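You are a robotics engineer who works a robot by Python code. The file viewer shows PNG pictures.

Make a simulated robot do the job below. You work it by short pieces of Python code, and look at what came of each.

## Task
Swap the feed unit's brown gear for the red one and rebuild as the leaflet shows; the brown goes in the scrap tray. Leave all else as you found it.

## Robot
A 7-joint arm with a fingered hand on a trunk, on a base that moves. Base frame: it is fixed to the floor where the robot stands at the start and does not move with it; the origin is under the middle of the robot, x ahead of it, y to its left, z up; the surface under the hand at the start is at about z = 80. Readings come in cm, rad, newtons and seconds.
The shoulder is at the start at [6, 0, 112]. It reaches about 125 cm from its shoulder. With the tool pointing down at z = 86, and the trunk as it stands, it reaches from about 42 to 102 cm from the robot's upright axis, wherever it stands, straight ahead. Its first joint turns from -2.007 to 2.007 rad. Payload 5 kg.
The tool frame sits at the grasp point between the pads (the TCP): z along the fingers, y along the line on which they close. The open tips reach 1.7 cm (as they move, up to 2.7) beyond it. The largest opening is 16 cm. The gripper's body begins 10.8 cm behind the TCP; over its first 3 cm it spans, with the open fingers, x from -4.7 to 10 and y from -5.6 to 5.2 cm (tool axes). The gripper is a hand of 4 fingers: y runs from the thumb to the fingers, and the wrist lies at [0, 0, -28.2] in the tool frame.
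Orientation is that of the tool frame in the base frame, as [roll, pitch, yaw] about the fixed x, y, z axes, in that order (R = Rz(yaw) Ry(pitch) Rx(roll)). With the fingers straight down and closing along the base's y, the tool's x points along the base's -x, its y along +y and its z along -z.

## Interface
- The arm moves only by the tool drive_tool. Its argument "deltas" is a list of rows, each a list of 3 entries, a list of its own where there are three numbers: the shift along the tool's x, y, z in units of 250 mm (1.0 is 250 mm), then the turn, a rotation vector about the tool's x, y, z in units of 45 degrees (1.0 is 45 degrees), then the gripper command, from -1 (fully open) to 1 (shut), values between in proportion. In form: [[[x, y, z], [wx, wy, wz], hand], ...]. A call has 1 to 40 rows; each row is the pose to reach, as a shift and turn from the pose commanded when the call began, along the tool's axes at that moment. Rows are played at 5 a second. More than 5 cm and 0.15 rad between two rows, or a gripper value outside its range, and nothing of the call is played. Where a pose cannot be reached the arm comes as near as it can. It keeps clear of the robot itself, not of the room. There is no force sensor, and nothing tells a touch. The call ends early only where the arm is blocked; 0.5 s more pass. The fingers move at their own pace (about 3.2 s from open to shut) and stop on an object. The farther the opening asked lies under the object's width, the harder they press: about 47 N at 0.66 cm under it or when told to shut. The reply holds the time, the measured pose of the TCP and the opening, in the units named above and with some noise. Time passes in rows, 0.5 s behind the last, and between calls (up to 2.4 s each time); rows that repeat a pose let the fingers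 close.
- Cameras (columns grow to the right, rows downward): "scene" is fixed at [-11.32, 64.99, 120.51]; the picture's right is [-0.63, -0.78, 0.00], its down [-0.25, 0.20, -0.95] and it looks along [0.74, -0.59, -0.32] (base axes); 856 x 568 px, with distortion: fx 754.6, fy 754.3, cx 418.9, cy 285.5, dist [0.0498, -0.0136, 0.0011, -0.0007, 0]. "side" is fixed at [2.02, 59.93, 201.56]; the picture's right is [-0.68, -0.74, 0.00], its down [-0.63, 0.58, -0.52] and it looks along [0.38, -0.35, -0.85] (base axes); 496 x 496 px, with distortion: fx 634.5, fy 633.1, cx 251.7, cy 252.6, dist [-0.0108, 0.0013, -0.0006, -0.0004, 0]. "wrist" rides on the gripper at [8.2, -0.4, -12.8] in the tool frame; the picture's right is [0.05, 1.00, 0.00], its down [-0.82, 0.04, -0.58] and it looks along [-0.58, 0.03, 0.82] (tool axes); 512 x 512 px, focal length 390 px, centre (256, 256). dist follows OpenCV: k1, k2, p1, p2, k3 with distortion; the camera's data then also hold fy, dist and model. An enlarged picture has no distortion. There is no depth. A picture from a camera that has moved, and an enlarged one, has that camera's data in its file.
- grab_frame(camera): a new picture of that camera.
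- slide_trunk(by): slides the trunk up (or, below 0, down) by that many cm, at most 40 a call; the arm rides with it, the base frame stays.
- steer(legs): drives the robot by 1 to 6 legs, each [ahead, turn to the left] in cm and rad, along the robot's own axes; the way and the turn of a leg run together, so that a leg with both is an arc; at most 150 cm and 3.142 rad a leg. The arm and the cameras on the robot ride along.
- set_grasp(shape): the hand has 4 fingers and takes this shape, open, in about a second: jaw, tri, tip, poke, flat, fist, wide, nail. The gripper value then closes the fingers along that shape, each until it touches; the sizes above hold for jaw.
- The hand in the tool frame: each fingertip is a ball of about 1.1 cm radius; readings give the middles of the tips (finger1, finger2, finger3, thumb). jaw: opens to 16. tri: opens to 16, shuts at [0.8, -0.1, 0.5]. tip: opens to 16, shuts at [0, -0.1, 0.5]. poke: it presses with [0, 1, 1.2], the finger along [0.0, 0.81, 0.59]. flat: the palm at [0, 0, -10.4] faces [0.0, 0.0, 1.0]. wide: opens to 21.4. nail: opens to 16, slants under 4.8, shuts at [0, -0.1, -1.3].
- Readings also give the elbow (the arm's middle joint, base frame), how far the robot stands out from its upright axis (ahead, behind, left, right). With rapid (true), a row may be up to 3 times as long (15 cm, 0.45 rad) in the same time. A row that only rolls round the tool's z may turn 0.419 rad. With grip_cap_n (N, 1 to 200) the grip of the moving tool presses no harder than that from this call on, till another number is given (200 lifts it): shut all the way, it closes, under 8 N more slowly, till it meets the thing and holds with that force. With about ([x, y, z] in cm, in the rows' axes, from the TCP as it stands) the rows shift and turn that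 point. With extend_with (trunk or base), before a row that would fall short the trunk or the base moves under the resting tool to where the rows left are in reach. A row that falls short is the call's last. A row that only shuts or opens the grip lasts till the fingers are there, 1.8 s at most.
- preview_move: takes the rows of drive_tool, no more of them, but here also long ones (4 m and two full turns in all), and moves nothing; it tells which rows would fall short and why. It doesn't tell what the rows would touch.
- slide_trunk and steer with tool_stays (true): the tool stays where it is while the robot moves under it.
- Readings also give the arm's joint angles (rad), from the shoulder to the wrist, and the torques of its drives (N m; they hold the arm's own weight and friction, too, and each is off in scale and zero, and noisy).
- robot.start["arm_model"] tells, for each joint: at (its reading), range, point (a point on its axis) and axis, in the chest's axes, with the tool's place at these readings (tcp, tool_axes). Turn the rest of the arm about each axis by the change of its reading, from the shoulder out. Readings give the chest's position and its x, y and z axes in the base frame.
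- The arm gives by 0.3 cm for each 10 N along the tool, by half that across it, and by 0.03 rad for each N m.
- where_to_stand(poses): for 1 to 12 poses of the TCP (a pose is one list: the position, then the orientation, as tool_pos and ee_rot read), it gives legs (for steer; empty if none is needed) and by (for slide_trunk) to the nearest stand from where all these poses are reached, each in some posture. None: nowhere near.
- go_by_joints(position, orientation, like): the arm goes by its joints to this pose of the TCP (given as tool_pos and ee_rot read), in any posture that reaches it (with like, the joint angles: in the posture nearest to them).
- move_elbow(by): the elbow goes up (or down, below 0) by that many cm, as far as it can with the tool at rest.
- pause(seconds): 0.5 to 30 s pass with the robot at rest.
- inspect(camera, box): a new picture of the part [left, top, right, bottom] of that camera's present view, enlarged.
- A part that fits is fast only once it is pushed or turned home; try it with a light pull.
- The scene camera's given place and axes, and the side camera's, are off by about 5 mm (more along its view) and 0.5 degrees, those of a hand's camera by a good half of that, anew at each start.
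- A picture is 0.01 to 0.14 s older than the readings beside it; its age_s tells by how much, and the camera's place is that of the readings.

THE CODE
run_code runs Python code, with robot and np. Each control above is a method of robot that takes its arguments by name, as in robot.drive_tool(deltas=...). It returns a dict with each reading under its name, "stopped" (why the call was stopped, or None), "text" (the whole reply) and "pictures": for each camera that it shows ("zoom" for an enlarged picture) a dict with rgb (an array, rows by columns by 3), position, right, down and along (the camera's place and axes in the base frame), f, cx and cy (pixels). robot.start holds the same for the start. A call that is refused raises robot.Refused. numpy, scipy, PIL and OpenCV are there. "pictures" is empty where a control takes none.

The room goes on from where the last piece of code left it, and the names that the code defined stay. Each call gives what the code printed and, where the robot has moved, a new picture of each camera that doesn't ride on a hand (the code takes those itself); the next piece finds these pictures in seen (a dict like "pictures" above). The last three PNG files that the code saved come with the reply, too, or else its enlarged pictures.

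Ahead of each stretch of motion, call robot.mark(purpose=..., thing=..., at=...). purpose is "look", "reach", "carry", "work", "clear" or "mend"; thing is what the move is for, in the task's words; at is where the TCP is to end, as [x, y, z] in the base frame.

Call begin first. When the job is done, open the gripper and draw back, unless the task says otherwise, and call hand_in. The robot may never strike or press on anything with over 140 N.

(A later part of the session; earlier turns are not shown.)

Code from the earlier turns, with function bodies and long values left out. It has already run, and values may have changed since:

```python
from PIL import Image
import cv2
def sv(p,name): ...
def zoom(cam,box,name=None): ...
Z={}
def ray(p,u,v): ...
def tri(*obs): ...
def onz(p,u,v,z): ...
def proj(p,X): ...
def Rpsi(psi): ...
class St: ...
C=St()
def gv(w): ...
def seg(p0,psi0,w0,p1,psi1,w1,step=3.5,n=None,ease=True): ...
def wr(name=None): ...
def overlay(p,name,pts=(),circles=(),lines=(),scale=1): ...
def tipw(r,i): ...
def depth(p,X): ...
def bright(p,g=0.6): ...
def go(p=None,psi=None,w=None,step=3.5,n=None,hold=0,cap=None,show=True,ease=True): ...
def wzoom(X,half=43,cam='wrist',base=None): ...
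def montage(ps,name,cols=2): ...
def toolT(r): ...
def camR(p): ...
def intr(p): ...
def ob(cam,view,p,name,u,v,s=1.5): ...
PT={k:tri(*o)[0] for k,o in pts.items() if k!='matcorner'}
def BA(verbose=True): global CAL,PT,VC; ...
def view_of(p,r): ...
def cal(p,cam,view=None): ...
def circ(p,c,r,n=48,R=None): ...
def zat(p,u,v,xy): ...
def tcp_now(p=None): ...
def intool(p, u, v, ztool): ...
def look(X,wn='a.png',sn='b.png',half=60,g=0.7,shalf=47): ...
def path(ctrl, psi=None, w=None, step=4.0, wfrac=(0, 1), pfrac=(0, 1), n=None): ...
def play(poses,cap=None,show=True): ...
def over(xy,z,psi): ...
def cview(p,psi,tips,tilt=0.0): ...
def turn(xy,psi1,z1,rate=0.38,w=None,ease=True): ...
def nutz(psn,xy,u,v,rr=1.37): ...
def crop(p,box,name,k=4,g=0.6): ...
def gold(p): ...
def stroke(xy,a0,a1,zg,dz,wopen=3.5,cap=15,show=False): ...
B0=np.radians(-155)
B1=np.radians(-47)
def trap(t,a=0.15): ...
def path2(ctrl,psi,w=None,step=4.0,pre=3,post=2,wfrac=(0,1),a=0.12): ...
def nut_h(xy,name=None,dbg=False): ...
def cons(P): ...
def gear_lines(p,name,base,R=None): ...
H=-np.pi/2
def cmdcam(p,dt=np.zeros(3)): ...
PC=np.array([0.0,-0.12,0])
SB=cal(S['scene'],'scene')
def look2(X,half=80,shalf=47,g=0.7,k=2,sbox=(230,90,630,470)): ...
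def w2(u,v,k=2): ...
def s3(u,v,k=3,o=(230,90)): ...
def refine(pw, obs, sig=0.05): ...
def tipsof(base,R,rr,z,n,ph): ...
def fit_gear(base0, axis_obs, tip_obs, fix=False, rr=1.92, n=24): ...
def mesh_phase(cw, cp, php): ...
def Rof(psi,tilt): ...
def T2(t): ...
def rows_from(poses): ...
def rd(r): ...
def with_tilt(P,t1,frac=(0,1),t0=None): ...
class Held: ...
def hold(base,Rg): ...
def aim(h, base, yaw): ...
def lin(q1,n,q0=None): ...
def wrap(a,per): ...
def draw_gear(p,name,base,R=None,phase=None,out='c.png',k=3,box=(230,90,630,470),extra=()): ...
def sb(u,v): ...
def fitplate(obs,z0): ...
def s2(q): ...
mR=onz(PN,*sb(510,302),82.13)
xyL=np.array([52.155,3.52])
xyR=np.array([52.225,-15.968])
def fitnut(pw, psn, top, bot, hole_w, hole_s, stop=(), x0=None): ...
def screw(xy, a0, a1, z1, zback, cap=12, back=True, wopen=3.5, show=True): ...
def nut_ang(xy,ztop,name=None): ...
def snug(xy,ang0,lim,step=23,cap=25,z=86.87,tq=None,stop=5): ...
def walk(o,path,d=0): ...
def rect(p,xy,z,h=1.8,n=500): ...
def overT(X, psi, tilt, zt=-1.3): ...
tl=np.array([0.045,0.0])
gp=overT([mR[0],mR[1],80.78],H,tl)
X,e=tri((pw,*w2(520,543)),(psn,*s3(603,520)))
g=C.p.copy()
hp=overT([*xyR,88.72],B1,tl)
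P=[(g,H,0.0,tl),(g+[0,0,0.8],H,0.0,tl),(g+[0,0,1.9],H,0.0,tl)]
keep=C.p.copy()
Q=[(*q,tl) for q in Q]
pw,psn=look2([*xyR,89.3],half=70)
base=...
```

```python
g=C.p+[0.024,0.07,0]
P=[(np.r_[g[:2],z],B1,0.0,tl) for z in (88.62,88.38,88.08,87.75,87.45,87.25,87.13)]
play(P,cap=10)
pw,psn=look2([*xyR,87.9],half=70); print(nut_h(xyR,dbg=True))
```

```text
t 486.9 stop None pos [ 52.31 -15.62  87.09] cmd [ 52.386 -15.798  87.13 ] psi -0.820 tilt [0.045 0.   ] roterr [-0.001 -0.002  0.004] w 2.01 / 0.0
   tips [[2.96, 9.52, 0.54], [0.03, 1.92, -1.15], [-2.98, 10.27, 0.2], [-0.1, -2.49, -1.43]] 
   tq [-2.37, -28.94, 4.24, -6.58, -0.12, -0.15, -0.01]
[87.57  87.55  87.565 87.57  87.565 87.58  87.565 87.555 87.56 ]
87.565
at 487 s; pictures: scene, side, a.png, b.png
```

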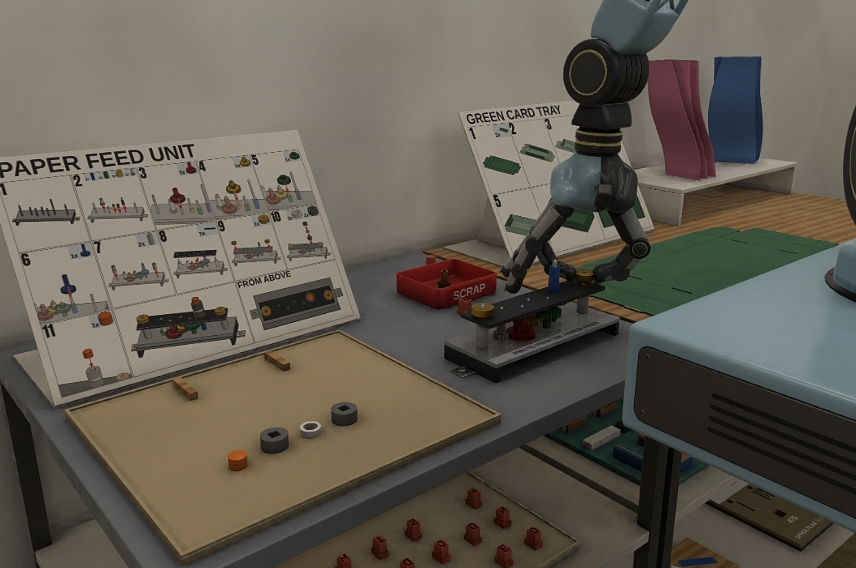

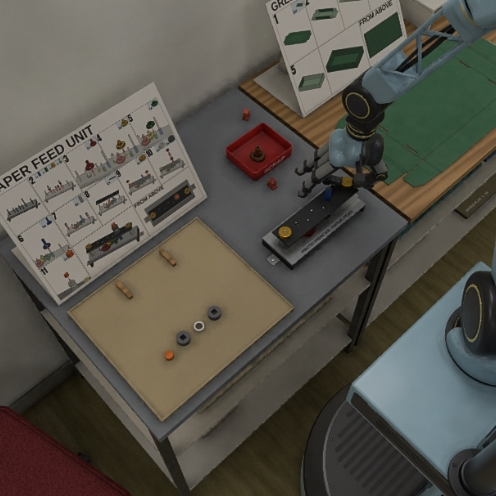

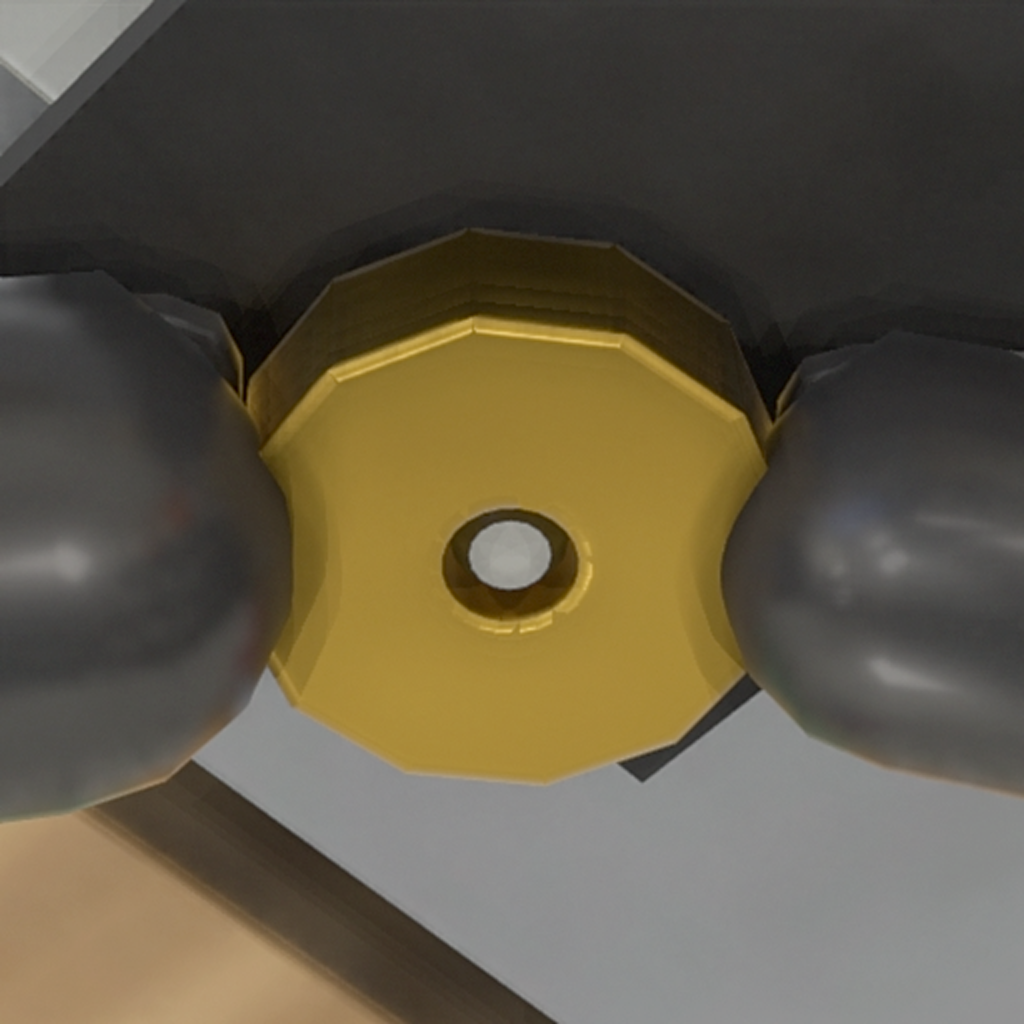

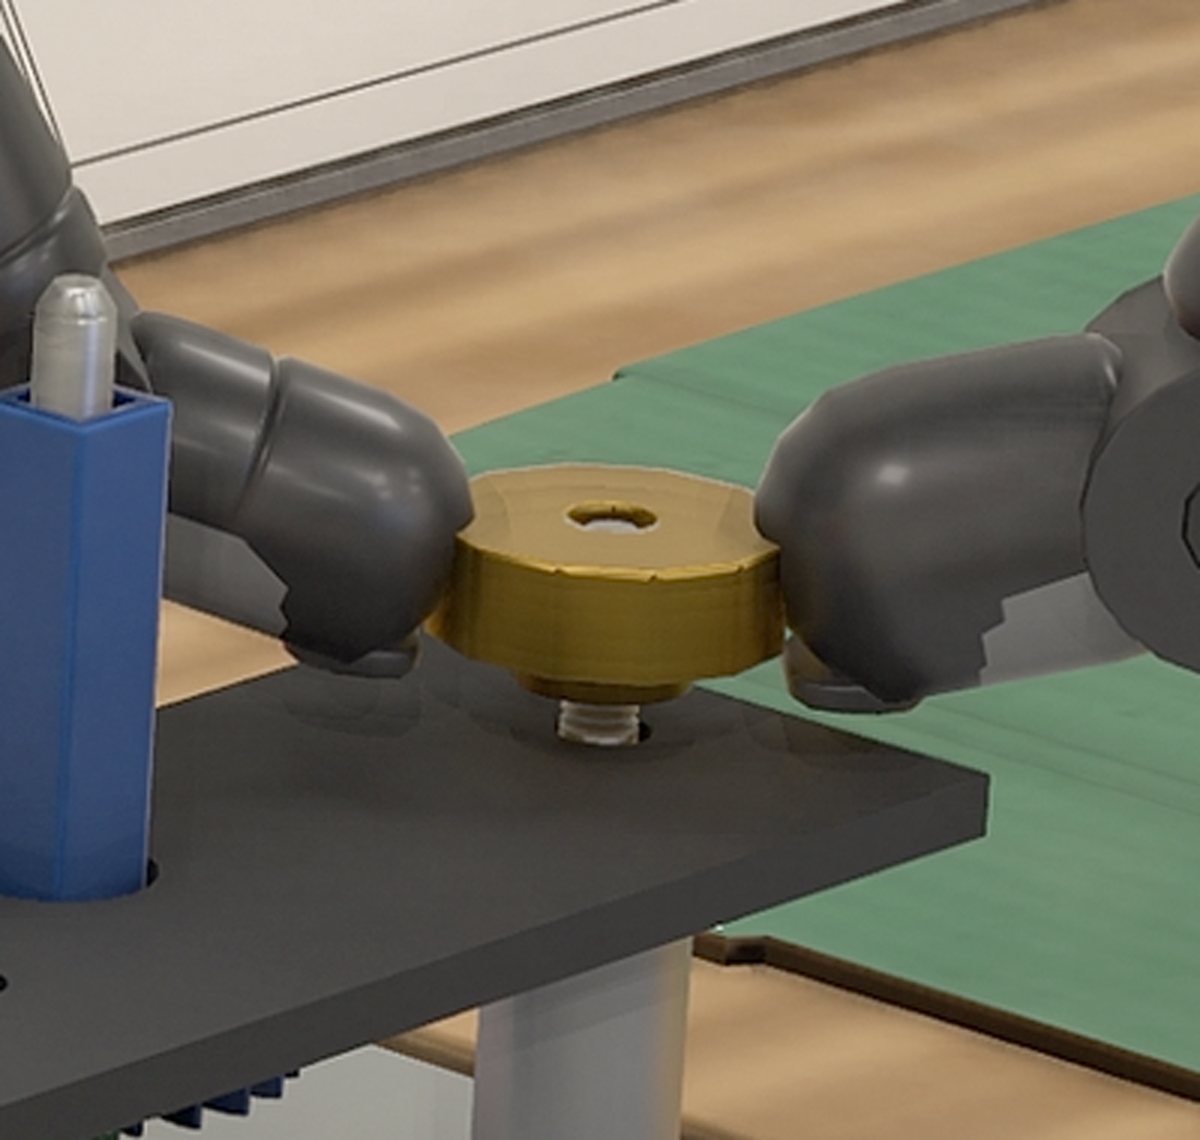

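```python
robot.mark(purpose='work',thing='right nut',at=over(xyR,86.9,B0).tolist())
off=Rpsi(C.psi).T@np.r_[xyR-C.p[:2],0]; print(off)
def first(rate):
    keep=(C.p.copy(),C.psi,C.w,PC.copy())
    PC[:]=[off[0],off[1],0]
    P=[(*q,tl) for q in turn(xyR,B0,87.05,rate=rate)]
    P.append((P[-1][0].copy(),B0,3.5,tl)); PC[:]=keep[3]
    C.w=3.5; C.psi=B0+0.12; C.p=over(xyR,87.0,C.psi); P.append((C.p.copy(),C.psi,3.5,np.zeros(2)))
    P+=[(*q,np.zeros(2)) for q in turn(xyR,B1,86.92,rate=0.41)]
    C.p,C.psi,C.w=keep[:3]; return P
try: play(first(0.39),cap=12)
except robot.Refused as e:
    print('refused',str(e)[:200]); play(first(0.145),cap=12)
print(C.tilt,nut_h(xyR,'a.png',dbg=True))
```

```text
[-0.015 -0.234 -0.   ]
t 491.3 stop None pos [ 52.28 -15.74  86.88] cmd [ 52.319 -15.908  86.92 ] psi -0.820 tilt [0. 0.] roterr [ 0.002 -0.004  0.005] w 3.5 / 3.5
   tips [[3.12, 12.48, -1.5], [0.03, 2.81, -1.04], [-3.0, 12.21, -1.33], [0.05, -3.02, -1.41]] 
   tq [-1.66, -28.83, 3.65, -7.16, 0.06, -0.39, 0.1]
[87.535 87.535 87.54  87.535 87.53  87.53  87.545 87.53  87.535]
[0. 0.] 87.535
at 491 s; pictures: scene, side, a.png
```

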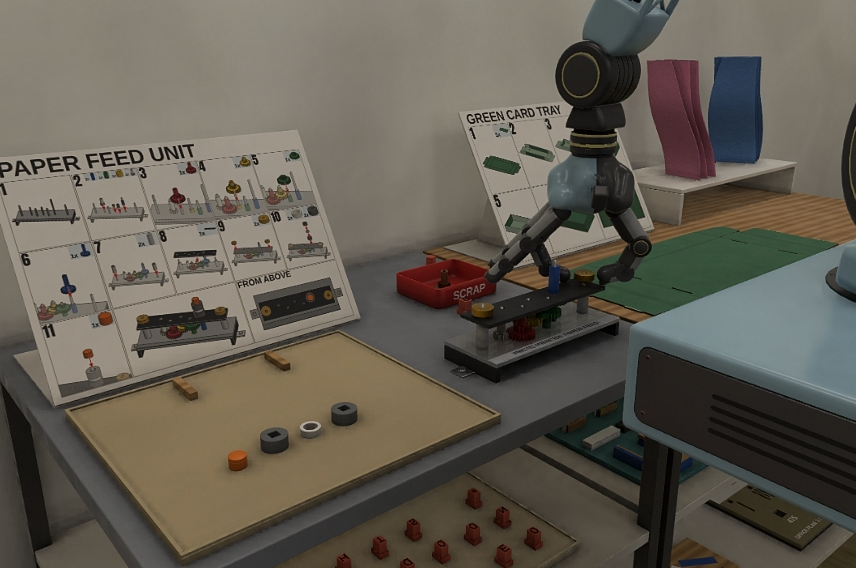

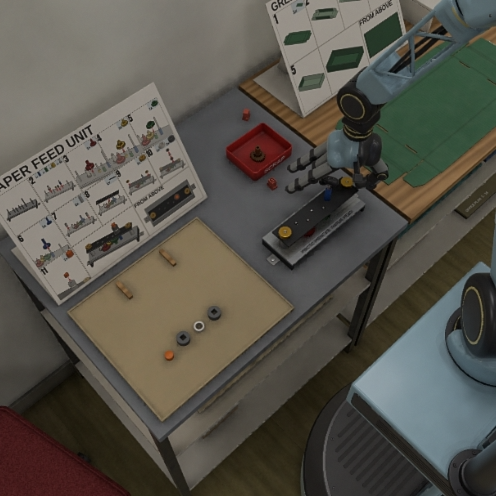

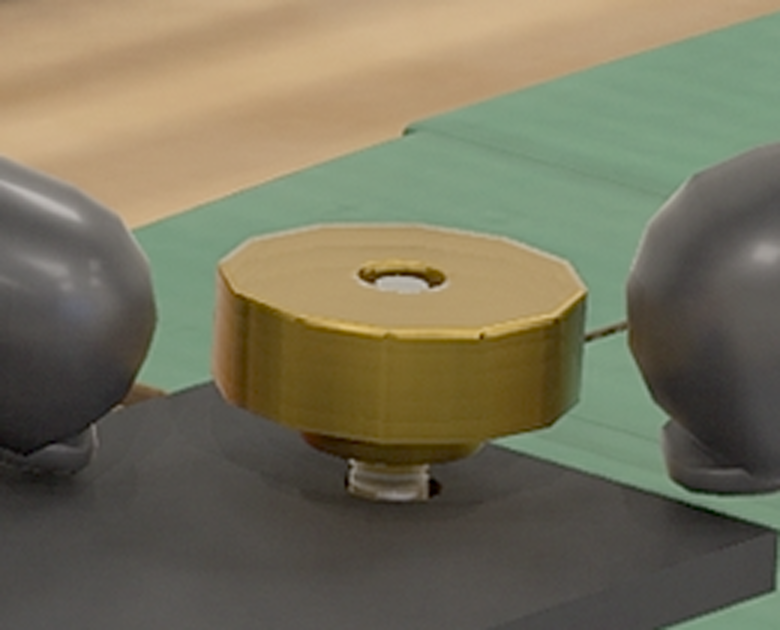

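```python
hs=[87.535]
for i in range(12):
    r=screw(xyR,B1,B0,86.88,86.92,show=False); h=nut_h(xyR); hs.append(h); print(i,h,r['time_s'])
    if not (0.01<hs[-2]-h<0.055) or h<87.16+0.05: break
pw,psn=look2([*xyR,87.9],half=70)
```

```text
0 87.505 496.0
1 87.475 500.9
2 87.45 506.0
3 87.425 511.1
4 87.4 516.2
5 87.37 520.9
6 87.34 525.6
7 87.315 530.6
8 87.29 535.3
9 87.26 540.4
10 87.235 545.5
11 87.205 550.6
at 551 s; pictures: scene, side, a.png, b.png
```

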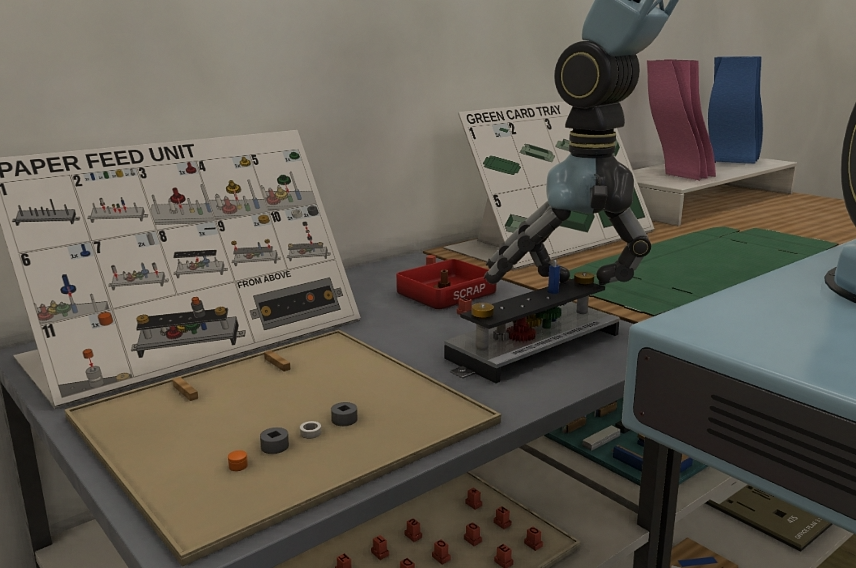

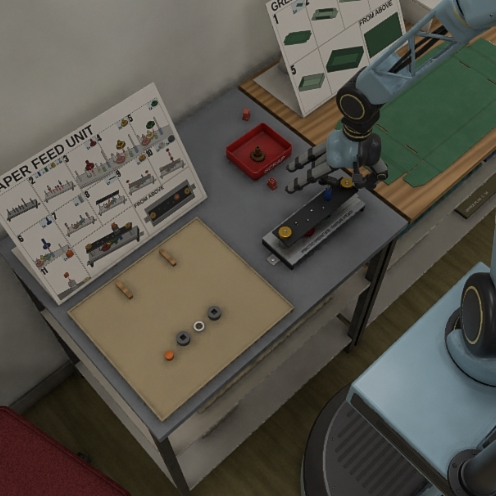

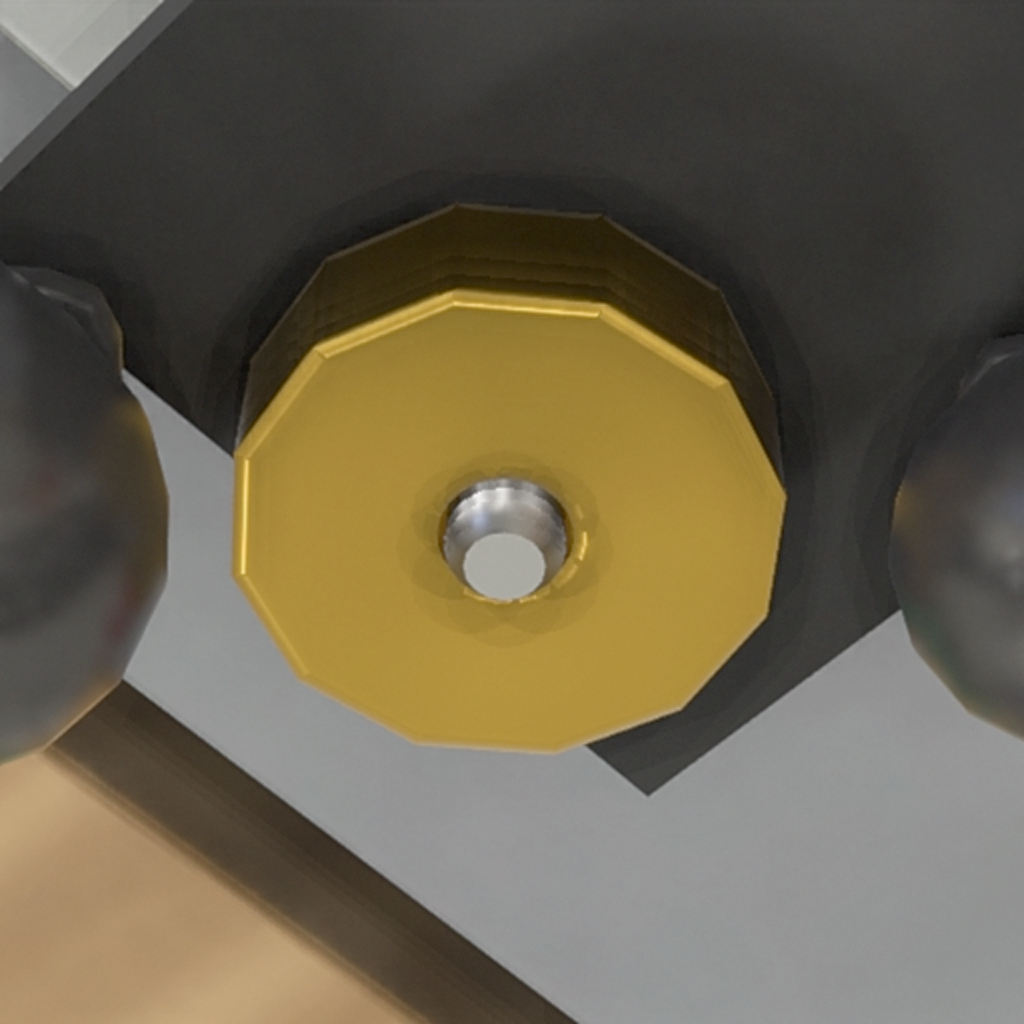

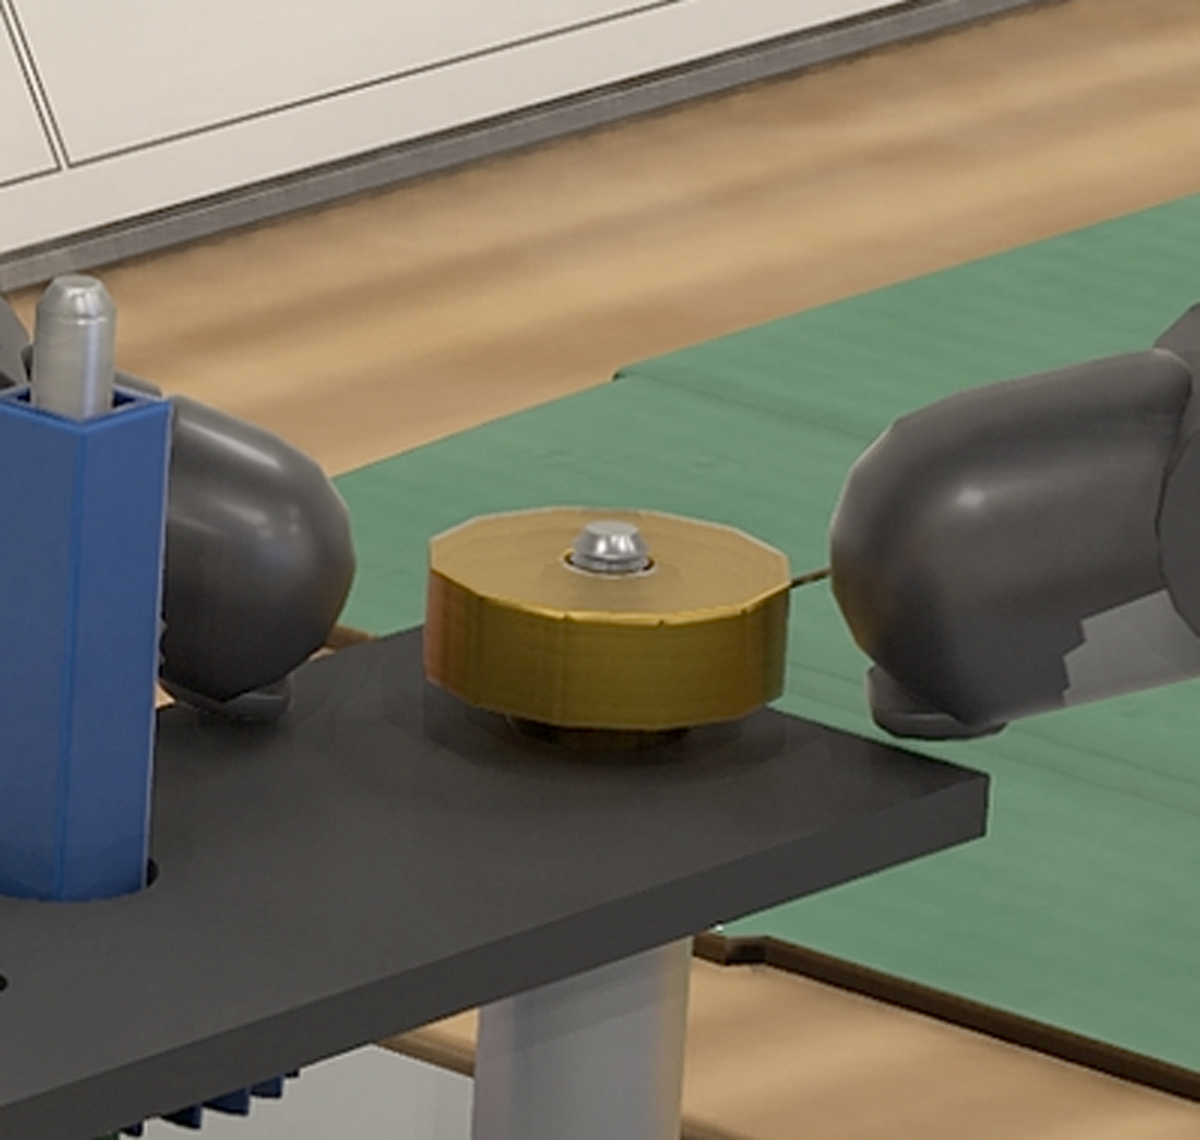

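```python
r=screw(xyR,B1,B0,86.88,86.9,cap=18,show=False); print(nut_h(xyR),nut_ang(xyR,88.07))
r=screw(xyR,B1,B1-np.radians(28),86.87,0,cap=27,back=False)
a,e=nut_ang(xyR,88.06,'a.png'); print(a,e,nut_h(xyR,'b.png'))
```

```text
87.18 (np.float64(9.0), np.float64(0.0017))
t 557.4 stop None pos [ 52.33 -15.86  86.88] cmd [ 52.336 -15.959  86.87 ] psi -1.309 tilt [0. 0.] roterr [ 0.     0.003 -0.006] w 1.91 / 0.0
   tips [[3.02, 10.21, 0.04], [-0.02, 1.87, -1.24], [-2.94, 10.16, 0.27], [0.05, -2.32, -1.56]] 
   tq [-1.49, -29.06, 1.02, -7.8, -0.23, -0.18, 0.0]
9.2 0.002 87.165
at 557 s; pictures: scene, side, a.png, b.png
```

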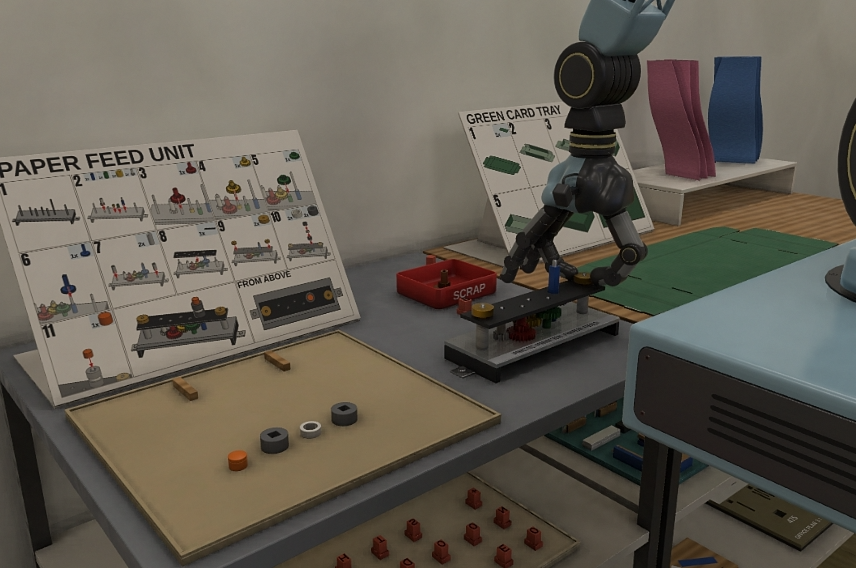

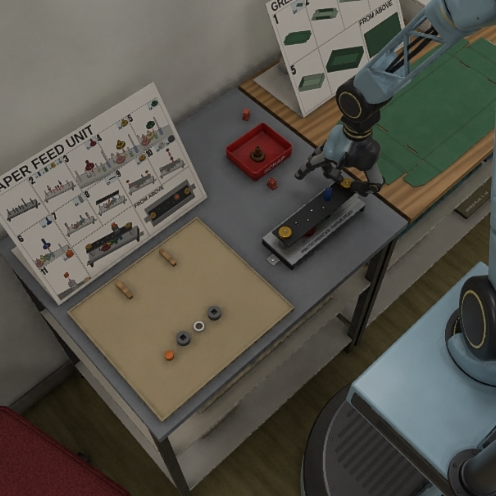

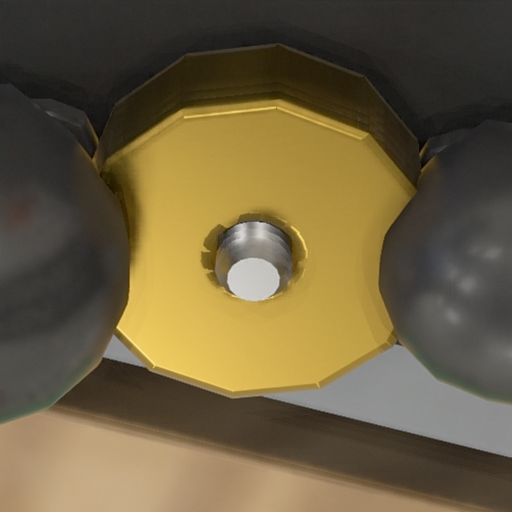

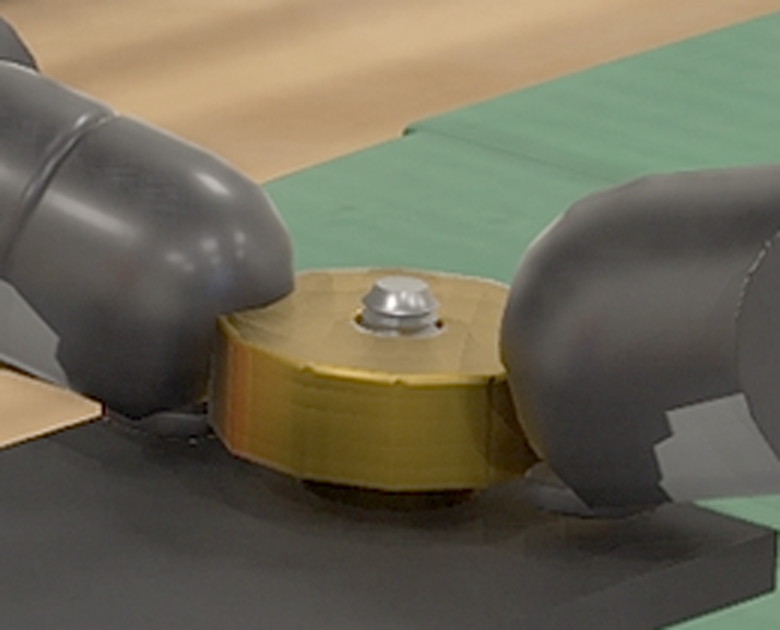

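```python
snug(xyR,9.2,-155.1,step=20,cap=27)
nut_ang(xyR,88.06,'a.png')
```

```text
-95 ang 19.2 0.0045 slip 0.0 tq7 0.03 h 87.165 w 1.91 rot [-3.138  0.002  1.486]
-115 ang 29.5 0.0019 slip 0.3 tq7 0.05 h 89.195 w 1.9 rot [-3.136  0.003  1.132]
-135 ang 10.2 0.0014 slip 1.0 tq7 0.11 h None w 1.9 rot [-3.141  0.004  0.786]
-155 ang 21.0 0.0019 slip 1.8 tq7 0.18 h None w 1.9 rot [-3.14   0.     0.436]
at 561 s; pictures: scene, side, a.png
```

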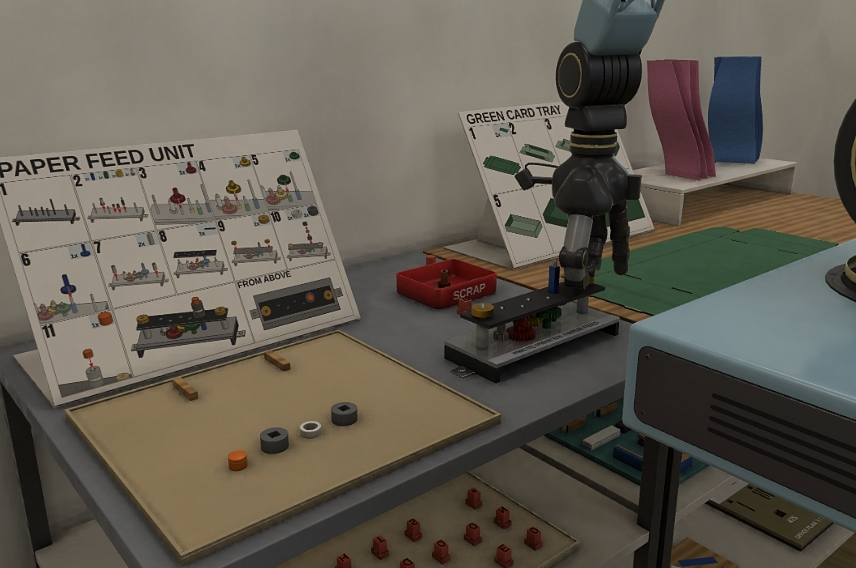

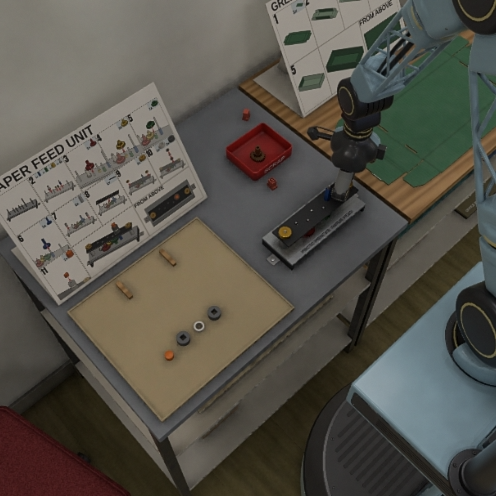

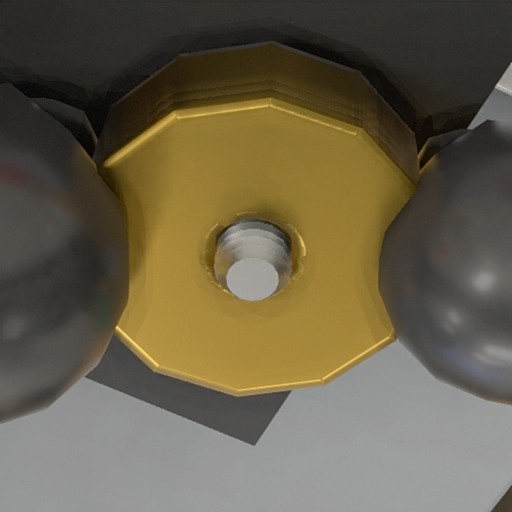

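```python
keep=(C.p.copy(),C.psi,C.w)
a0=np.radians(-84)
P=[(C.p.copy(),C.psi,3.5)]; C.w=3.5
P+=turn(xyR,a0,86.88,rate=0.41); C.p,C.psi=P[-1][0].copy(),a0
P.append((C.p.copy(),a0,0.0)); C.w=0.0
P+=[(over(xyR,86.87,a0-t),a0-t,0.0) for t in np.radians([9,18])]
C.p,C.psi,C.w=keep
r=play(P,cap=28); a,e=nut_ang(xyR,88.06,'a.png'); print(a,e,'turned',(21-a)%30)
```

```text
t 564.4 stop None pos [ 52.39 -15.84  86.93] cmd [ 52.328 -16.01   86.87 ] psi -1.780 tilt [0. 0.] roterr [0.002 0.002 0.003] w 1.96 / 0.0
   tips [[2.99, 11.0, -0.41], [-0.01, 1.98, -1.31], [-3.0, 11.13, -0.38], [0.05, -2.32, -1.56]] 
   tq [-0.37, -30.6, 2.28, -7.84, -0.07, -0.47, 0.14]
20.8 0.0034 turned 0.1999999999999993
at 564 s; pictures: scene, side, a.png
```

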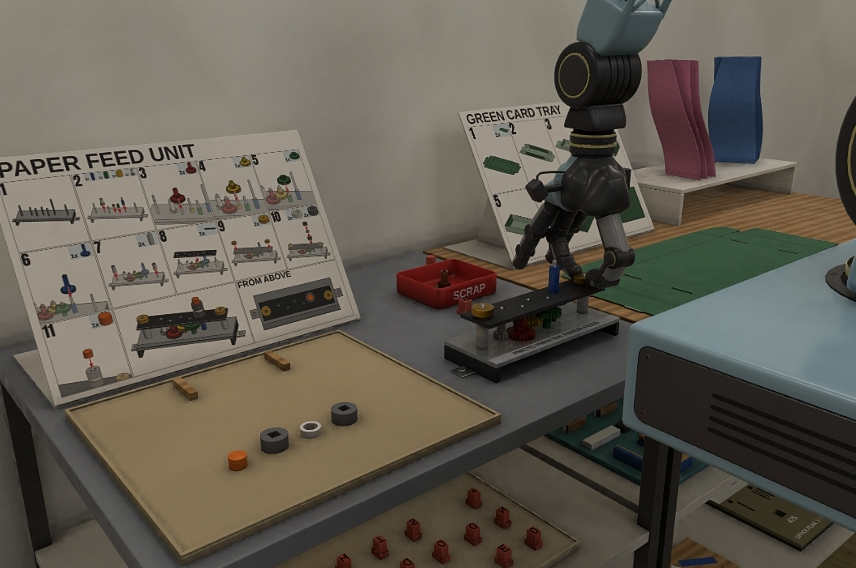

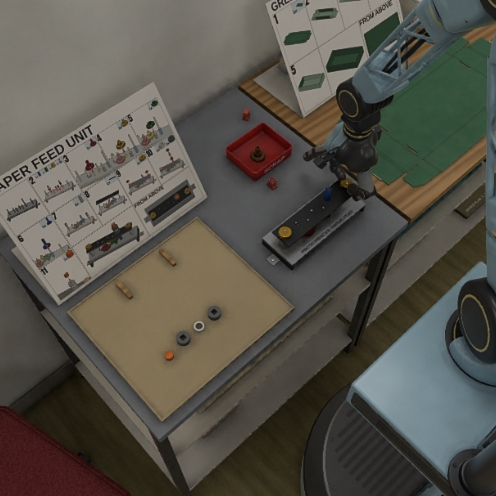

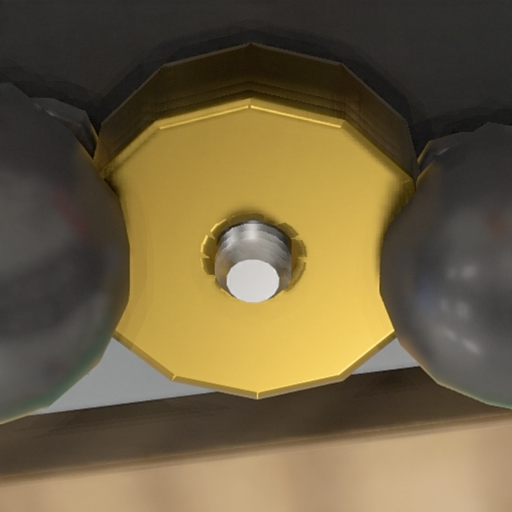

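```python
snug(xyR,20.8,-117.1,step=15,cap=28)
nut_ang(xyR,88.06,'a.png')
```

```text
-117 ang 9.0 0.0014 slip 3.2 tq7 0.13 h 89.23 w 1.94 rot [3.139 0.    1.103]
at 565 s; pictures: scene, side, a.png
```

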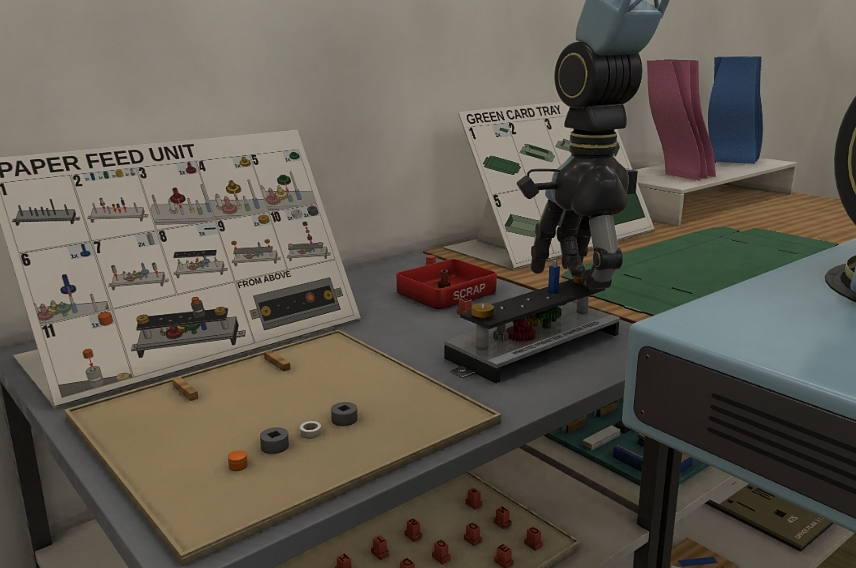

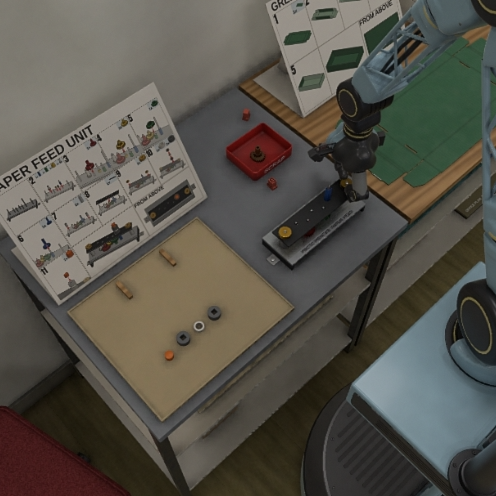

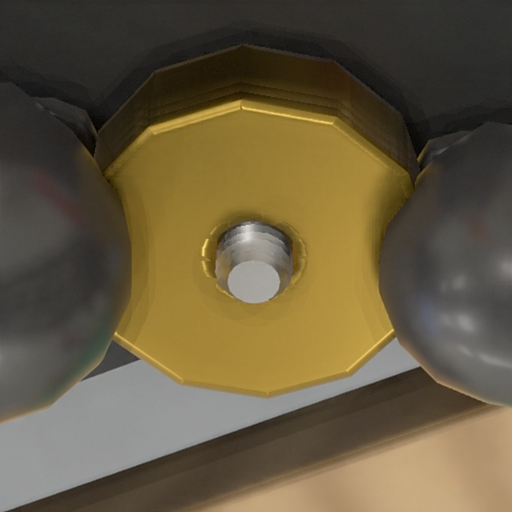

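```python
snug(xyR,9.0,-153.1,step=18,cap=28)
nut_ang(xyR,88.06,'a.png')
```

```text
-135 ang 25.5 0.0019 slip 4.5 tq7 0.1 h None w 1.89 rot [ 3.141 -0.003  0.794]
-153 ang 12.2 0.0032 slip 9.2 tq7 0.33 h None w 1.86 rot [-3.139  0.003  0.48 ]
at 567 s; pictures: scene, side, a.png
```

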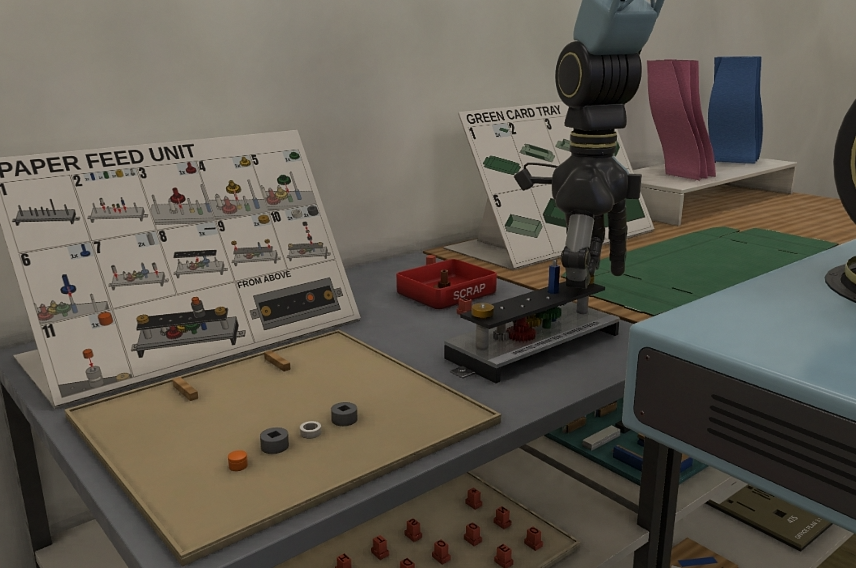

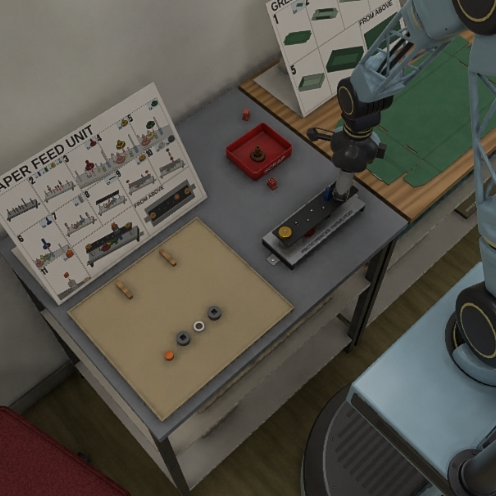

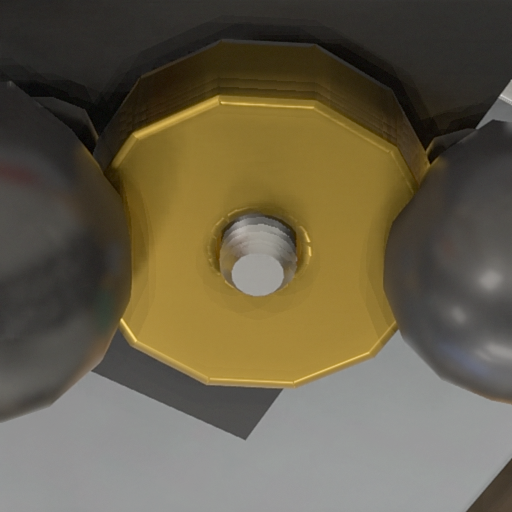

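```python
keep=(C.p.copy(),C.psi,C.w)
a0=np.radians(-93)
P=[(C.p.copy(),C.psi,3.6)]; C.w=3.6
P+=turn(xyR,a0,86.88,rate=0.41); C.p,C.psi,C.w=keep
play(P,cap=28)
print(nut_ang(xyR,88.06),nut_h(xyR,dbg=True),nut_h(xyL,dbg=True))
def patch(p,X,k0=12):
    u,v=proj(p,X); k=k0*754/p['f']*1.5
    M=np.array([[k,0,350-k*u],[0,k,250-k*v]])
    return cv2.warpAffine(np.asarray(bright(p,0.7)['rgb']).astype(np.uint8),M,(700,500),flags=cv2.INTER_CUBIC)
rows=[]
for xy,p0 in ((xyL,cal(Z['s1'],'scene')),(xyR,cal(Z['s2'],'scene'))):
    X=[*xy,87.8]; rows.append(np.hstack([patch(p0,X),patch(cal(wzoom(X,47,'scene',SB),'scene'),X)]))
Image.fromarray(np.vstack(rows)).save('a.png')
```

```text
t 569.6 stop None pos [ 52.49 -15.85  86.95] cmd [ 52.334 -15.994  86.88 ] psi -1.623 tilt [0. 0.] roterr [-0.002 -0.     0.002] w 3.64 / 3.6
   tips [[3.02, 12.54, -1.5], [0.01, 2.9, -1.2], [-3.0, 12.37, -1.46], [-0.03, -3.1, -1.33]] 
   tq [-2.41, -29.44, 1.76, -8.21, 0.03, -0.33, 0.06]
[87.16  87.165 87.16  87.14  87.155 87.17  87.155 87.165 87.15 ]
[87.18  87.165 87.19  87.19  87.19  87.185 87.18  87.165 87.17 ]
(np.float64(12.8), np.float64(0.0048)) 87.16 87.18
at 570 s; pictures: scene, side, a.png
```

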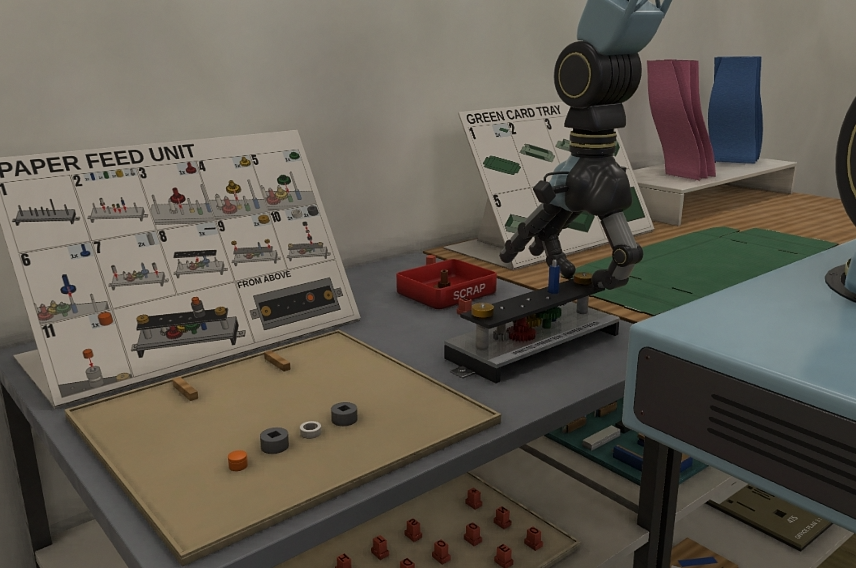

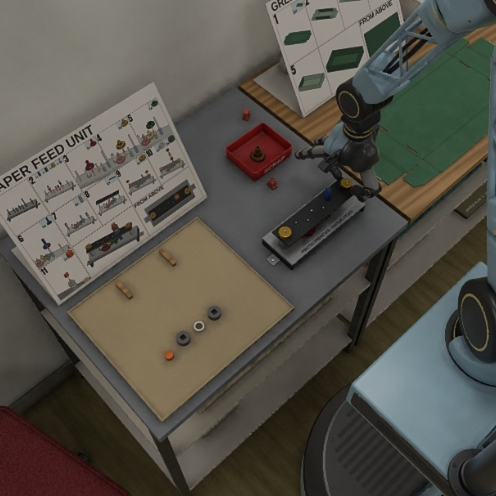

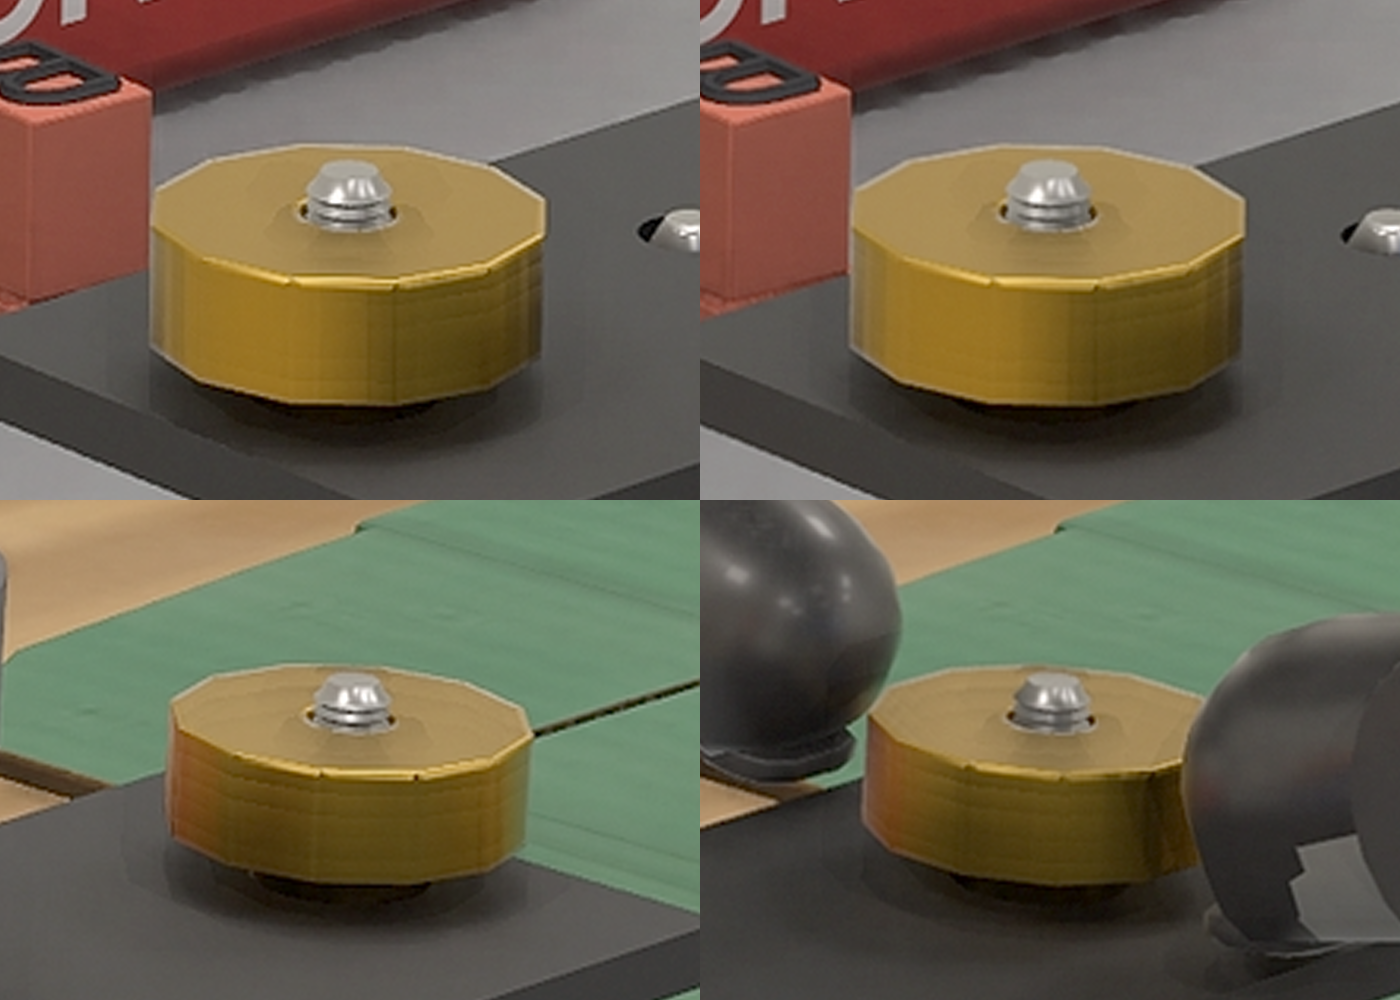

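```python
b=cmdcam(wr()); PZ=cmdcam(wzoom([52.816,-10.285,90.4],43,'wrist',b)); crop(PZ,(0,0,512,512),'a.png',k=2,g=0.7)
PR1=cal(wzoom([50.4,27.7,82],47,'scene',SB),'scene'); crop(PR1,(0,100,856,470),'b.png',k=2,g=0.6)
PR2=cal(wzoom([50.0,36.2,82],47,'scene',SB),'scene'); crop(PR2,(0,100,856,470),'c.png',k=2,g=0.6)
```

```text
at 570 s; pictures: a.png, b.png, c.png
```

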